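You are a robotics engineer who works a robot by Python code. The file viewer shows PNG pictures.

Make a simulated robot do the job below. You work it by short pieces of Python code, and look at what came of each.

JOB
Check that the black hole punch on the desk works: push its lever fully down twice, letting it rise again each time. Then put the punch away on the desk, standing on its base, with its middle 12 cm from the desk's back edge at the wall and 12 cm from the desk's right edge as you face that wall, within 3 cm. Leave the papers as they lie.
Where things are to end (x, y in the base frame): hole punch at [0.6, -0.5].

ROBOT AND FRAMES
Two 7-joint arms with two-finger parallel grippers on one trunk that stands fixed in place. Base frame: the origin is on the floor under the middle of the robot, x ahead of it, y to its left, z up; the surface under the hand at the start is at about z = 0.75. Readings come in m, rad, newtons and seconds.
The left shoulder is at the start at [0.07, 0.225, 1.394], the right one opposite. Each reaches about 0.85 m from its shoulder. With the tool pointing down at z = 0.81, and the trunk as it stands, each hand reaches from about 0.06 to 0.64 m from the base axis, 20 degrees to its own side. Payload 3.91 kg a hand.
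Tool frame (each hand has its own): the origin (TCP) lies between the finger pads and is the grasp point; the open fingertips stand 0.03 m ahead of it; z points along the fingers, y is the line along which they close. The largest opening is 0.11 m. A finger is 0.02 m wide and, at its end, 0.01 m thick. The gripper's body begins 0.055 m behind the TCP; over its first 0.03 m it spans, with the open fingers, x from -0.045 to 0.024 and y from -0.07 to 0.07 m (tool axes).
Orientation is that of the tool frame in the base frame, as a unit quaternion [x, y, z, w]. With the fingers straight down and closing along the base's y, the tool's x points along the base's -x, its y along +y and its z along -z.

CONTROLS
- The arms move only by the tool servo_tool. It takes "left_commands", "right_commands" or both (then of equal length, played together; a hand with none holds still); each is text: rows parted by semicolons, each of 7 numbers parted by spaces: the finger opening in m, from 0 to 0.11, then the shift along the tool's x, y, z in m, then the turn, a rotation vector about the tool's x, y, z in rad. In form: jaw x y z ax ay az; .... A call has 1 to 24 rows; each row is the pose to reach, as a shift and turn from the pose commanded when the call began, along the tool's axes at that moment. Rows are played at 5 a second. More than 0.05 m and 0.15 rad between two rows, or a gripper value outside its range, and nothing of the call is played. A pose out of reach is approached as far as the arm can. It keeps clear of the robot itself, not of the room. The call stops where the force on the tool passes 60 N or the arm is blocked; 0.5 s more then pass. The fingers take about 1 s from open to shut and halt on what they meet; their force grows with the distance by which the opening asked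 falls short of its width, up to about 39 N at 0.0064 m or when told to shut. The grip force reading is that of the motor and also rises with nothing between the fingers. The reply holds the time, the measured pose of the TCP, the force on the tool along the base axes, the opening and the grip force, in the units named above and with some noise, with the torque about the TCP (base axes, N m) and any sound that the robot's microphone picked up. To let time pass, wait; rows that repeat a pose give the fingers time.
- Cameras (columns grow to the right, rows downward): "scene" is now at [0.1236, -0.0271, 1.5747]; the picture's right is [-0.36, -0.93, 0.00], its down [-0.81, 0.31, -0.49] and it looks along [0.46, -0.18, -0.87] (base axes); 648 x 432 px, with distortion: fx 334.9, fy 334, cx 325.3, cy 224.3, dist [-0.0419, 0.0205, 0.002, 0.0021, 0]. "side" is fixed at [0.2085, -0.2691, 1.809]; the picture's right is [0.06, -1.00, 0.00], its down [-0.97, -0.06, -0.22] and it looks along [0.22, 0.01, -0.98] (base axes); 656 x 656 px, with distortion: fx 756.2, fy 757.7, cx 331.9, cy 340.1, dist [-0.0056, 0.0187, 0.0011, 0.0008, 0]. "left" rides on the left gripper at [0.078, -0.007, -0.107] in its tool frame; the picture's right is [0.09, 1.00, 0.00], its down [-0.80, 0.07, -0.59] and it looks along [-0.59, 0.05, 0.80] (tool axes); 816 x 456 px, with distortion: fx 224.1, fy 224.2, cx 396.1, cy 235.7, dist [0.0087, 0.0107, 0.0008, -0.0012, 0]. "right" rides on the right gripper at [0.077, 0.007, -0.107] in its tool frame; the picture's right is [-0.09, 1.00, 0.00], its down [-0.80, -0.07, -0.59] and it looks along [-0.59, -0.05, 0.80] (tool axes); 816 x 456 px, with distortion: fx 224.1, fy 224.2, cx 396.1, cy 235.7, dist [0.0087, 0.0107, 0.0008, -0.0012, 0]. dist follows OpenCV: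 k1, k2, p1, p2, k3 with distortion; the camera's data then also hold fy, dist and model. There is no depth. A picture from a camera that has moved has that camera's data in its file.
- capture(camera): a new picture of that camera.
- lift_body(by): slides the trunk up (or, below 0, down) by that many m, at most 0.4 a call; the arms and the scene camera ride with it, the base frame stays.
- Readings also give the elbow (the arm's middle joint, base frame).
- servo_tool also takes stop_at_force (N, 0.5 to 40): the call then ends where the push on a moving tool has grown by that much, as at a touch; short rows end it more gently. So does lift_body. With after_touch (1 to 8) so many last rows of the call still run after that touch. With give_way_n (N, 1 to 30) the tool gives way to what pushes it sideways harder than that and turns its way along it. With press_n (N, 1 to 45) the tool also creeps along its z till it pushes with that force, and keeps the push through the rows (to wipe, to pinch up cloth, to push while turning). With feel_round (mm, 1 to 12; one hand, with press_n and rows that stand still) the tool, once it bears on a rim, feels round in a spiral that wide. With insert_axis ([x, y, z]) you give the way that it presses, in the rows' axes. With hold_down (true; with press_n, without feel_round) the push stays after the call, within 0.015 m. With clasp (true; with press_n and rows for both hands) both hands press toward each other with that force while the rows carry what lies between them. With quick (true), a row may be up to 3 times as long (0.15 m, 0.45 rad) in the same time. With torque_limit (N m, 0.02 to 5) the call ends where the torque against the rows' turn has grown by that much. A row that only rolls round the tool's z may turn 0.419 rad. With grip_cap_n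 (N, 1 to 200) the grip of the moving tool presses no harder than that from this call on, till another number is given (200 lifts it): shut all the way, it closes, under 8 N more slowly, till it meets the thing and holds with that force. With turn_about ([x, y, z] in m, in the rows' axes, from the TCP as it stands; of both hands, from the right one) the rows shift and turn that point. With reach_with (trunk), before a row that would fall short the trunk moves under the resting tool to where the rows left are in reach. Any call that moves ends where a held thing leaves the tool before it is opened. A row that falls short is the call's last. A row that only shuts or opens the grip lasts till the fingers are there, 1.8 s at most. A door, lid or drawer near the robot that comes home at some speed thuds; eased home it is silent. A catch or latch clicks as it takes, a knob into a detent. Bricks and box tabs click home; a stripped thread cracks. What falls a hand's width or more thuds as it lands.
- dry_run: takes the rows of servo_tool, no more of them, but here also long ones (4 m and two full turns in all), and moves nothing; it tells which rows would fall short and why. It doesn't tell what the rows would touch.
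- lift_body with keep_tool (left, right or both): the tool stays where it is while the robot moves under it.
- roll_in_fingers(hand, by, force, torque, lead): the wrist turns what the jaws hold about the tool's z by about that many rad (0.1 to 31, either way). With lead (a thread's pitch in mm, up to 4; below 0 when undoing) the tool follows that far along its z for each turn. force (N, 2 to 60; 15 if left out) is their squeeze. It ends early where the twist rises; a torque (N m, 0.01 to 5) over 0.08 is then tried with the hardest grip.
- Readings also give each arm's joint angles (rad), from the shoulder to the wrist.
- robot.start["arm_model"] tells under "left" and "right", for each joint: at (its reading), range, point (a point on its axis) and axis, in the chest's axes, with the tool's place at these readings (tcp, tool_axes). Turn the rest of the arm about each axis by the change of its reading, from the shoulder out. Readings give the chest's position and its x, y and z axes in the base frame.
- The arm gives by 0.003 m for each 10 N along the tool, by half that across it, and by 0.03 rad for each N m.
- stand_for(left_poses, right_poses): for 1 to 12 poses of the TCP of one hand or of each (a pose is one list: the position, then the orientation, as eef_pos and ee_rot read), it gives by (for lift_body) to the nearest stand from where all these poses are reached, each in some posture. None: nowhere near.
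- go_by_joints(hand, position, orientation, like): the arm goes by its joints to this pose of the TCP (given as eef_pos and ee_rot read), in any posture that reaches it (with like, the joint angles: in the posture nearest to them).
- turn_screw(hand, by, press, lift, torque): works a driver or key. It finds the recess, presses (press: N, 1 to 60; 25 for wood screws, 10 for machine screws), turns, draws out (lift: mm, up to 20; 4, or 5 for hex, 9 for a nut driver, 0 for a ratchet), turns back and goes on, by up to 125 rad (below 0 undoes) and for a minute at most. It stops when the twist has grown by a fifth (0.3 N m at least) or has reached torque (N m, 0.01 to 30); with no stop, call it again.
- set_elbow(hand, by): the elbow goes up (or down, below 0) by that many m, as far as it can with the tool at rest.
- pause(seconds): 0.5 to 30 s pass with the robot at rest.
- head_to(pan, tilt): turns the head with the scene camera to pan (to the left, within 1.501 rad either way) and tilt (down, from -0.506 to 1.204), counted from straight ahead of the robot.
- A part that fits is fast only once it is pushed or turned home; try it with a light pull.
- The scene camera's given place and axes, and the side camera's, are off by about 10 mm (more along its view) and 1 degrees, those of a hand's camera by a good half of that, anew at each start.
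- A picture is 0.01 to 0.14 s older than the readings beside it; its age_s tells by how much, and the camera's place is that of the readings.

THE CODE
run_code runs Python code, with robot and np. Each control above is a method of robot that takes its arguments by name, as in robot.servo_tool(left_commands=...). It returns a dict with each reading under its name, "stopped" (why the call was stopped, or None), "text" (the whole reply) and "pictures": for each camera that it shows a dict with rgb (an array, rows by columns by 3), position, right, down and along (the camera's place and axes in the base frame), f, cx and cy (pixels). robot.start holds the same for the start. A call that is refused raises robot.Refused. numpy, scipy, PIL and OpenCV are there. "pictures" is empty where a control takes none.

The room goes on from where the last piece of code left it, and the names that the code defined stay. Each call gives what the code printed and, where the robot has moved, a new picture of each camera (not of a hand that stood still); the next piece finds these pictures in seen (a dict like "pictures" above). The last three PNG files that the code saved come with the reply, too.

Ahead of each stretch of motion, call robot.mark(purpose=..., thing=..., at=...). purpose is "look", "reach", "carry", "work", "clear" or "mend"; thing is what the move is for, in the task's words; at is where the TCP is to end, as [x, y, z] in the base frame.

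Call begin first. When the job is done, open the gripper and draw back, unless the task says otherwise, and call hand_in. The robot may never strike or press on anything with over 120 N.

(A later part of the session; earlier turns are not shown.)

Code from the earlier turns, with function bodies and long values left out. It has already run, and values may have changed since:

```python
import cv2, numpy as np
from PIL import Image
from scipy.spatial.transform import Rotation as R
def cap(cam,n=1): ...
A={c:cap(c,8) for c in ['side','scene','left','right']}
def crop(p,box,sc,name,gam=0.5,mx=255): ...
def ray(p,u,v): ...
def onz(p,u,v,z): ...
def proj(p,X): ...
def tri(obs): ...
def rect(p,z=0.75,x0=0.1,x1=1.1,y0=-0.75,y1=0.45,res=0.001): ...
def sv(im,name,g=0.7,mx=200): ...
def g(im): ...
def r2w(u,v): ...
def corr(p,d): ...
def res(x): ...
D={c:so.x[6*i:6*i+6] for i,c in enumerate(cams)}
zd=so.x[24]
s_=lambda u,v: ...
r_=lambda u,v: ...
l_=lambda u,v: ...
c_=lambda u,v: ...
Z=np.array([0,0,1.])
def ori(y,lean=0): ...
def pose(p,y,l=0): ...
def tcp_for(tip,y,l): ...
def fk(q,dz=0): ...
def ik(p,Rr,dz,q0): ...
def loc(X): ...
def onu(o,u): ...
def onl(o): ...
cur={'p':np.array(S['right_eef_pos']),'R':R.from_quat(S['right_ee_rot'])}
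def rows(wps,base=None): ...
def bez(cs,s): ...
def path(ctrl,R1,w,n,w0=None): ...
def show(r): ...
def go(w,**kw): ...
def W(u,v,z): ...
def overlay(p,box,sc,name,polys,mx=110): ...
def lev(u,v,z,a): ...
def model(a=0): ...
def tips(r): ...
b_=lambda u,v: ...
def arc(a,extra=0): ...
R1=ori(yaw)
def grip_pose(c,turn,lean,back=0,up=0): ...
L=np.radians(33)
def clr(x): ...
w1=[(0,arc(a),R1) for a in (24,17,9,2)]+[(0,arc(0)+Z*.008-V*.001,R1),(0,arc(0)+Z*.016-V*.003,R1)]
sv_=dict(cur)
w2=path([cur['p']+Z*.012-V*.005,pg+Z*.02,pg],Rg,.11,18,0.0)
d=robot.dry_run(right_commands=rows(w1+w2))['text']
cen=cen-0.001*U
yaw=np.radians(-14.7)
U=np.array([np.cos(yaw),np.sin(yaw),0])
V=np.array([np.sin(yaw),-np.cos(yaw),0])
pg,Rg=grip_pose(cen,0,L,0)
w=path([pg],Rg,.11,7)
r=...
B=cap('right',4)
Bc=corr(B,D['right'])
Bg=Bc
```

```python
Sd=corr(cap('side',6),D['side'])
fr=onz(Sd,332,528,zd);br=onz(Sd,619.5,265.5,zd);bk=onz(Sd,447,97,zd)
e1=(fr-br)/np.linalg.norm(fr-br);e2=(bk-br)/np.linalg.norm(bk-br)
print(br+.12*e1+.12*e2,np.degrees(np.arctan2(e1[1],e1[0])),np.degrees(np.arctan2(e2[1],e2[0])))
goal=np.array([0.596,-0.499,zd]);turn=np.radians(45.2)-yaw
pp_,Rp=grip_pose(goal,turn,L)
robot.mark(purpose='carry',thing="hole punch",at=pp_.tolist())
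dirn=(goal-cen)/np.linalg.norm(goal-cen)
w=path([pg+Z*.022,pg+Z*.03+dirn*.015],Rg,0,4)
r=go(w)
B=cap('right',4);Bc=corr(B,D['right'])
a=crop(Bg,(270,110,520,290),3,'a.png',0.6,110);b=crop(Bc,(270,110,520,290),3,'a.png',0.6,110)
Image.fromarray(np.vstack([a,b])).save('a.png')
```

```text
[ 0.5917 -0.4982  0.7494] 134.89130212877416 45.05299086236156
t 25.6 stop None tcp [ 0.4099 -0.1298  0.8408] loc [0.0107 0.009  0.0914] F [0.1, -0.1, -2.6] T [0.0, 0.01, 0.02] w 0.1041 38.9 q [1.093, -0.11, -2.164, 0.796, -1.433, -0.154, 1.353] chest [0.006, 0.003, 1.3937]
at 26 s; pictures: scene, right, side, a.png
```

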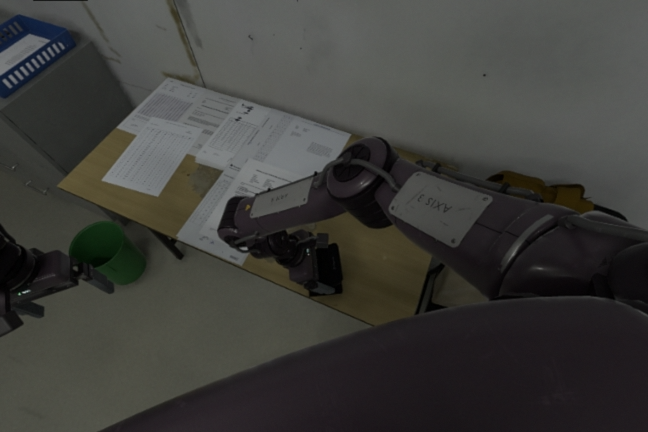

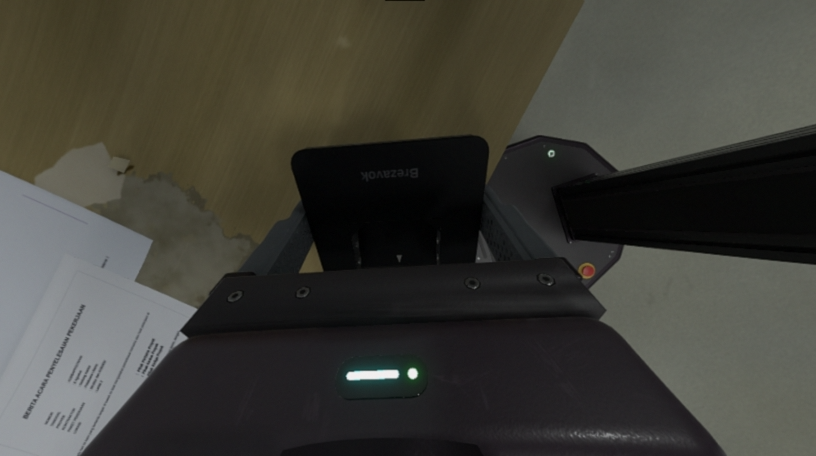

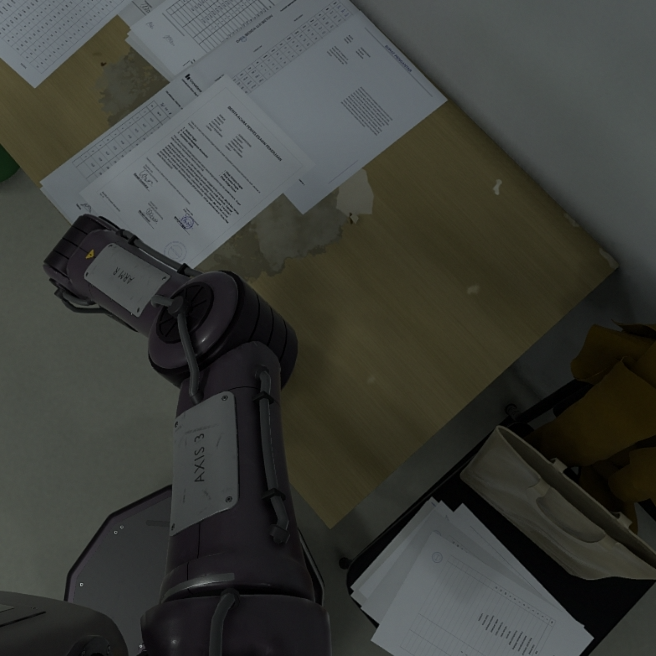

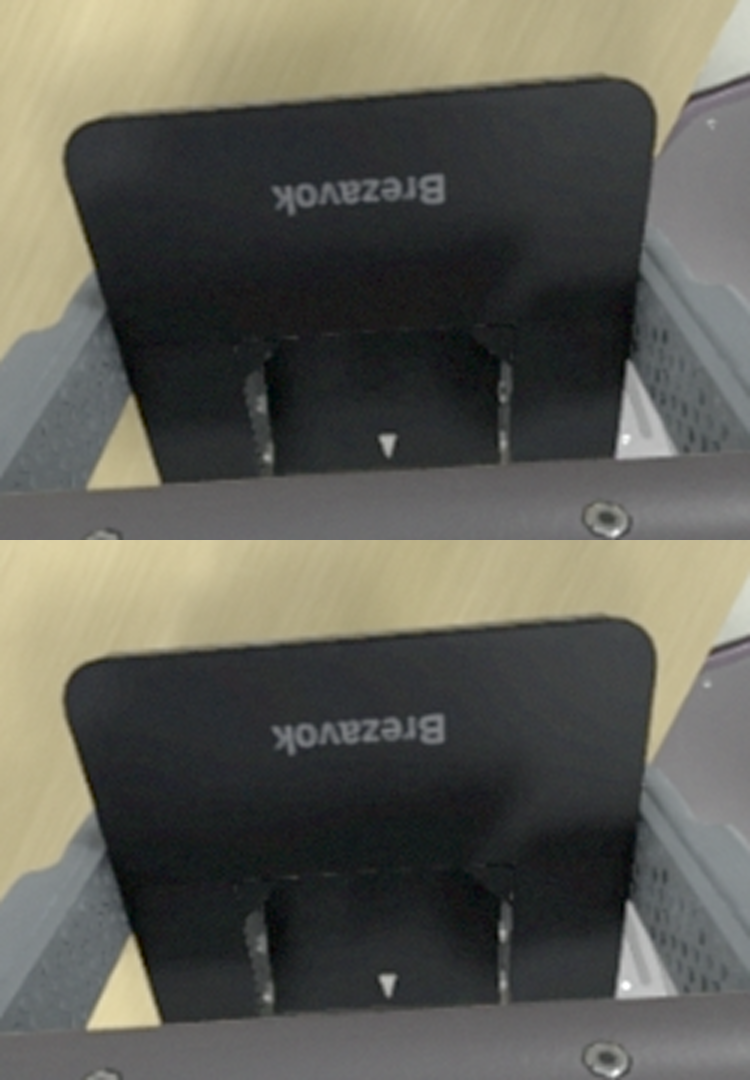

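```python
print((R.from_quat(r['right_ee_rot'])*cur['R'].inv()).as_rotvec())
w=path([cur['p']+dirn*.1+Z*.02,pp_+Z*.055-dirn*.03,pp_+Z*.014],Rp,0,17)
wd=[(0,pp_+Z*z,Rp) for z in (.010,.006,.003,.001,-.001,-.003,-.005)]
d=robot.dry_run(right_commands=rows(w+wd))['text'];print(d)
if d.startswith('every'):
    r=go(w)
    if not r['stopped']:
        r=go(wd,stop_at_force=4);print(r['text'])
    B=cap('right',4);Bc=corr(B,D['right'])
    b=crop(Bc,(270,110,520,290),3,'a.png',0.6,110)
    Image.fromarray(np.vstack([a,b])).save('a.png')
print(pp_)
```

```text
[-0.0048  0.004  -0.0017]
every row is in reach
t 30.1 stop None tcp [ 0.5945 -0.4977  0.8244] loc [0.2826 0.318  0.075 ] F [0.1, 0.3, -2.6] T [0.02, -0.02, 0.04] w 0.1041 38.7 q [1.042, 0.581, -2.093, 0.593, -0.429, -0.188, -0.483] chest [0.0074, 0.0003, 1.3937]
t 32.0 stop stopped in row 7 (right hand): the force on the tool changed by as much as was asked; the commanded pose now lies on the row's line, as far along as the tool got tcp [ 0.5954 -0.497   0.8095] loc [0.2833 0.3171 0.0601] F [-0.2, -0.7, 0.0] T [-0.08, -0.07, 0.04] w 0.1041 38.9 q [0.977, 0.508, -2.082, 0.45, -0.401, -0.138, -0.489] chest [0.0072, 0.0007, 1.3937]
time: 32.0
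left_eef_pos: [0.4424, 0.3249, 1.0392]
left_ee_rot: [0.0, 1.0, 0.0, -0.002]
left_ft_force: [-0.2, 0.4, 0.9]
left_ft_torque: [0.0, 0.0, 0.04]
left_width: 0.11
left_gripper_force: 0.0
left_joint angles: [1.15, 1.131, -1.333, 1.772, -1.459, -0.202, 2.178]
left_elbow: [0.2059, 0.4879, 1.34]
right_eef_pos: [0.5954, -0.497, 0.8095]
right_ee_rot: [0.886, -0.364, 0.265, 0.109]
right_ft_force: [-0.2, -0.7, 0.0]
right_ft_torque: [-0.08, -0.07, 0.04]
right_width: 0.1041
right_gripper_force: 38.9
right_joint angles: [0.977, 0.508, -2.082, 0.45, -0.401, -0.138, -0.489]
right_elbow: [0.2901, -0.3552, 1.2338]
right joints allow a turn about the tool's z of: [6.283, -2.793]
trunk travel left (down, up): [-0.89, 0.05]
chest position: [0.0072, 0.0007, 1.3937]
chest axes: [[1.0, 0.0, -0.0043], [0.0, 1.0, 0.0001], [0.0043, -0.0001, 1.0]]
head pan, tilt: [-0.37, 1.052]
stopped in row 7 (right hand): the force on the tool changed by as much as was asked; the commanded pose now lies on the row's line, as far along as the tool got
[ 0.5943 -0.4973  0.8097]
at 32 s; pictures: scene, right, side, a.png
```

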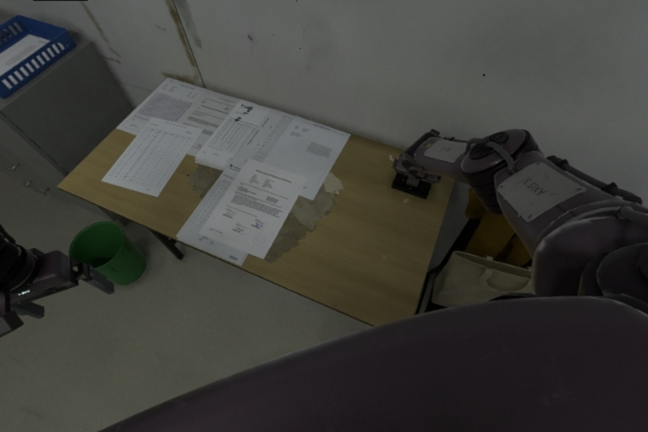

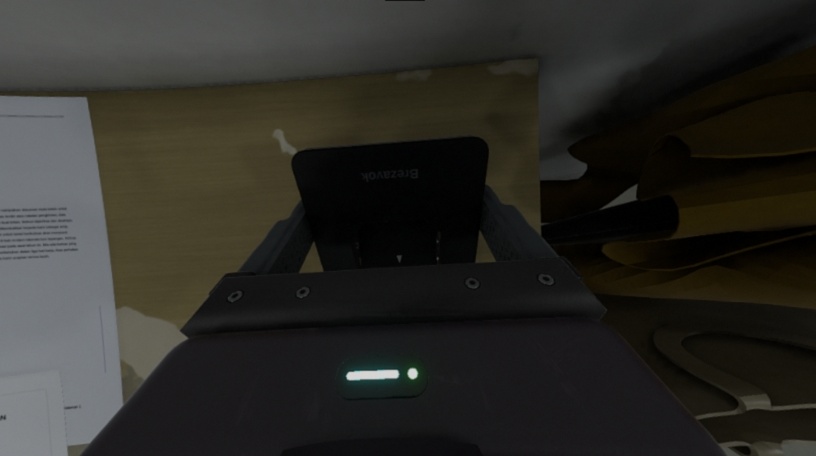

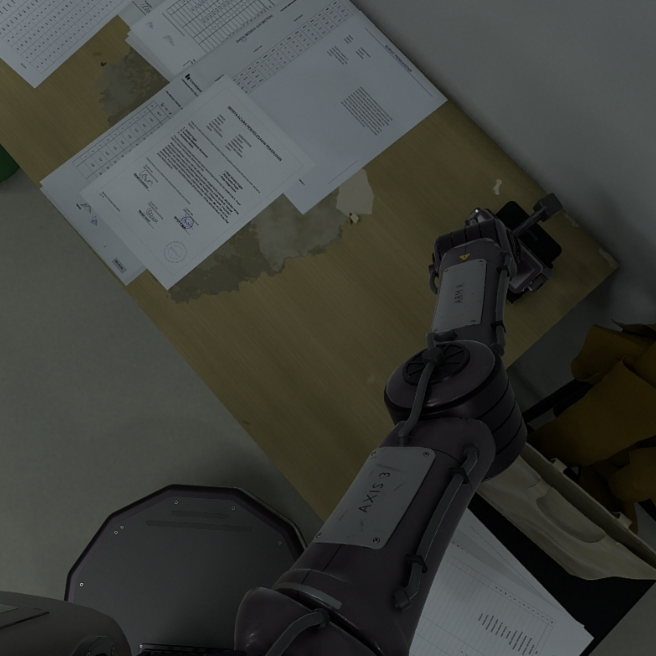

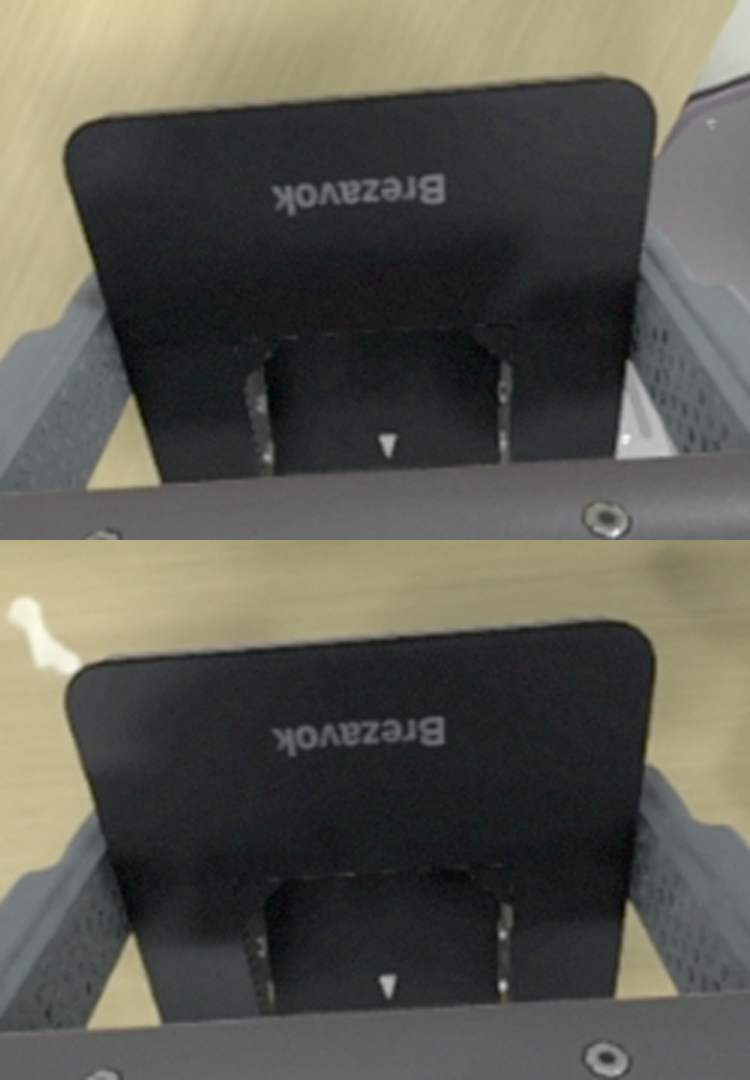

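```python
zt=cur['R'].apply([0,0,1]);p0_=cur['p'].copy();Rr=cur['R']
w=[(.11,p0_-zt*d,Rr) for d in (0,.005,.014,.028,.048,.075,.105,.135,.16,.175,.18)]
d=robot.dry_run(right_commands=rows(w))['text'];print(d)
robot.mark(purpose='clear',thing="hole punch",at=w[-1][1].tolist())
r=go(w);print([l for l in r['text'].split('\n') if 'heard' in l])
Sd=corr(cap('side',6),D['side']);Bc=corr(cap('right',6),D['right'])
cen=goal.copy();yaw=np.radians(45.2);U=np.array([np.cos(yaw),np.sin(yaw),0]);V=np.array([np.sin(yaw),-np.cos(yaw),0])
overlay(Sd,(440,160,640,340),5,'a.png',model(0))
overlay(Bc,(300,110,540,280),4,'b.png',model(0)+[([br],(255,0,255))])
df=np.abs(Sd['rgb']-A['side']['rgb']).mean(2)
Image.fromarray(np.clip(df*5,0,255).astype(np.uint8)).save('c.png')
```

```text
every row is in reach
t 35.5 stop None tcp [ 0.5246 -0.428   0.9603] loc [0.1973 0.2683 0.2109] F [0.0, -1.0, 0.2] T [-0.04, -0.01, 0.01] w 0.1098 0.0 q [1.412, 1.047, -2.044, 1.569, -0.777, -0.628, -0.342] chest [0.0058, -0.0006, 1.3946]
[]
at 36 s; pictures: scene, right, side, a.png, b.png, c.png
```

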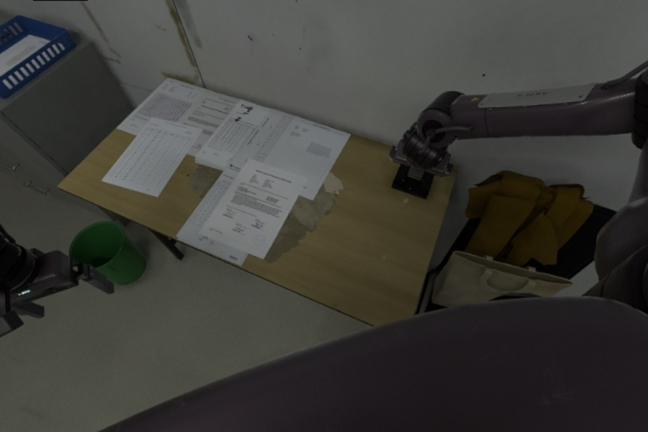

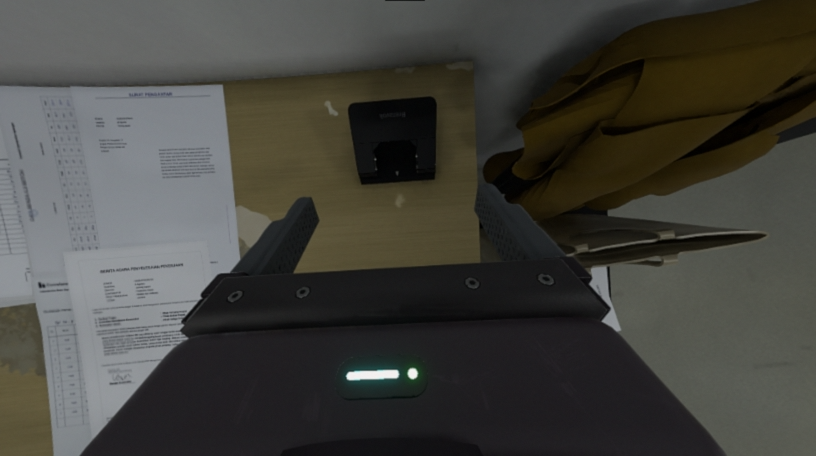

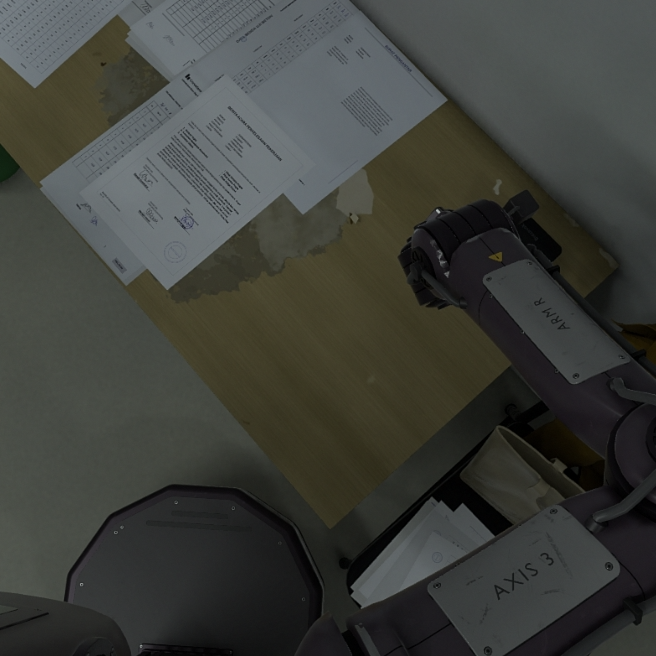

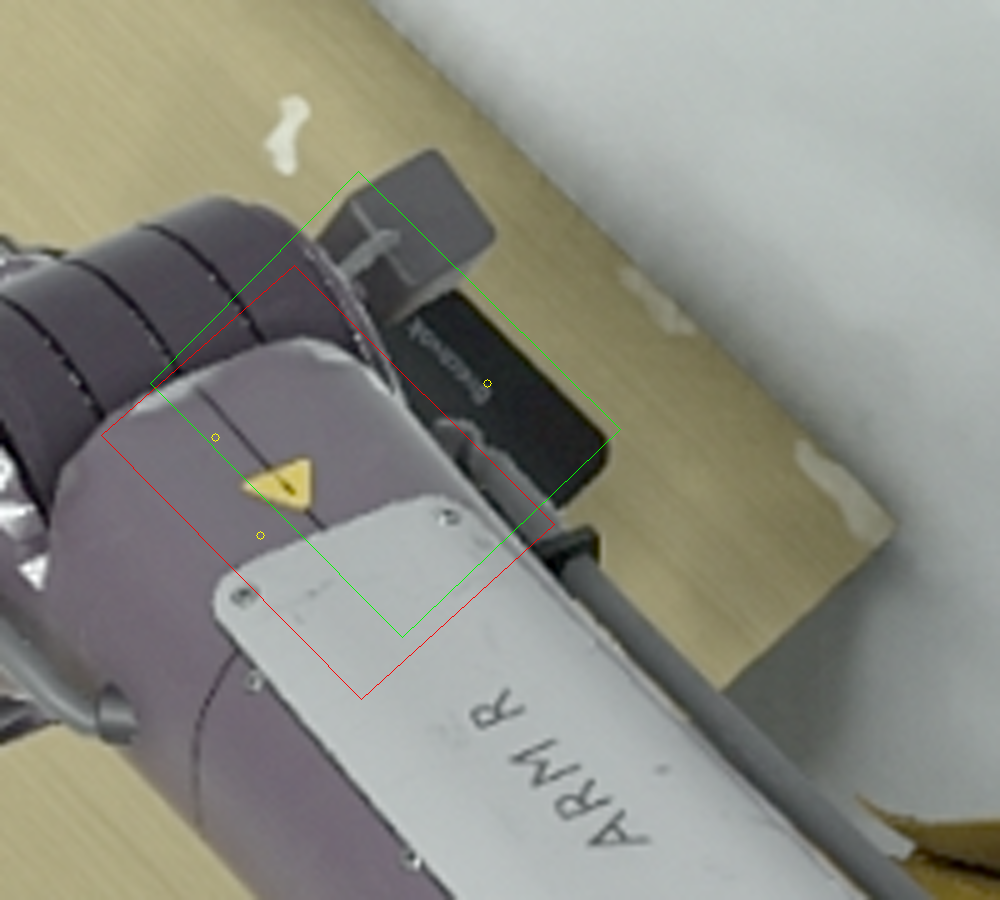

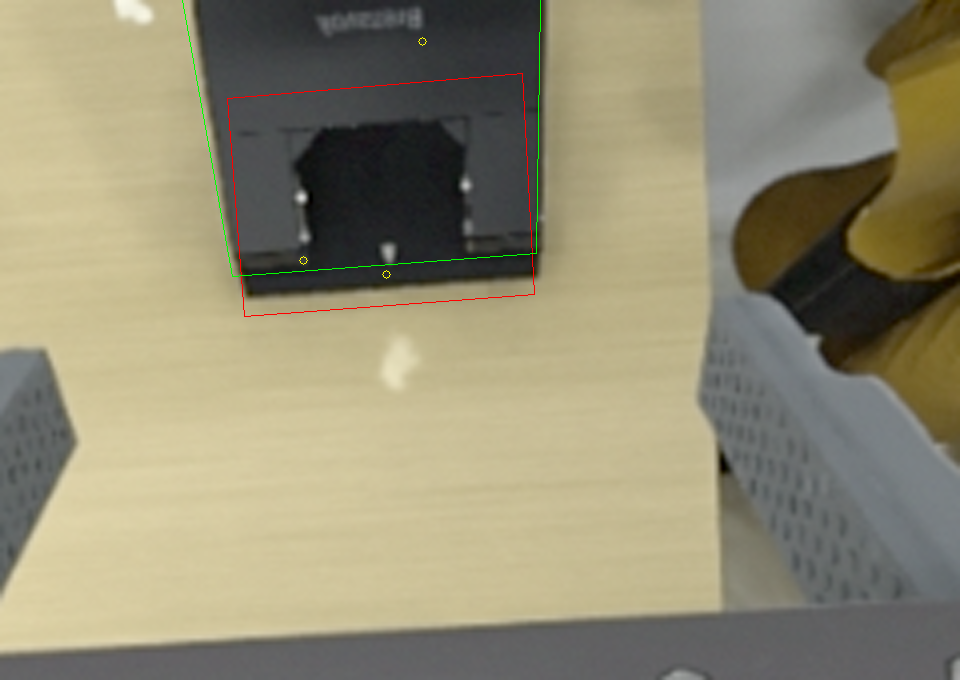

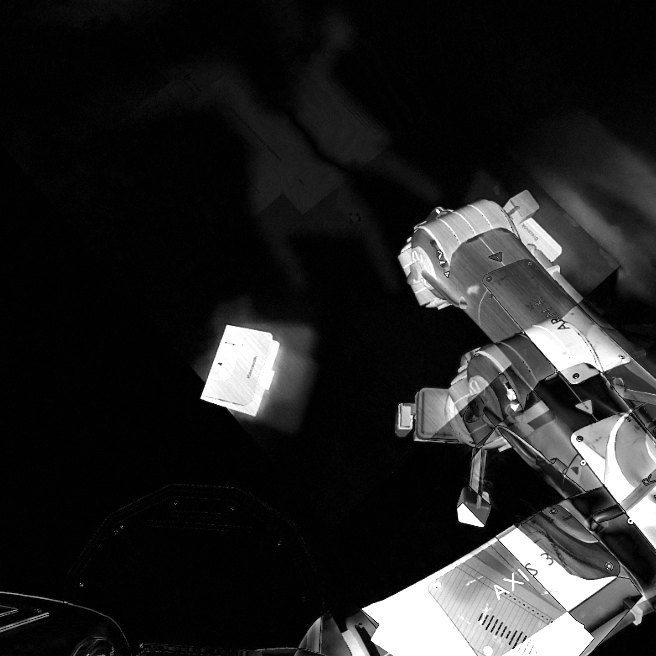

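```python
c1=onz(Bc,300+248/4,110+296/4,zd+.002);c2=onz(Bc,300+537/4,110+275/4,zd+.002)
u=(c1-c2)/np.linalg.norm(c1-c2);v=np.array([u[1],-u[0],0]);mid=(c1+c2)/2+v*.041
k=onz(Bc,474,62,zd);kb=onz(Bc,225,84,zd);kr=onz(Bc,480,260,zd)
dist=lambda p,a,b:abs(np.cross(b-a,p-a)[2])/np.linalg.norm(b-a)
print(mid,np.linalg.norm(c1-c2),'back',dist(mid,k,kb),'right',dist(mid,k,kr))
```

```text
[ 0.6002 -0.5061  0.7514] 0.10872542557894092 back 0.11855682698639246 right 0.11850549623555309
at 36 s; pictures: none, as the robot has not moved
```

Request:
hand_in()

```text
Handed in.
```

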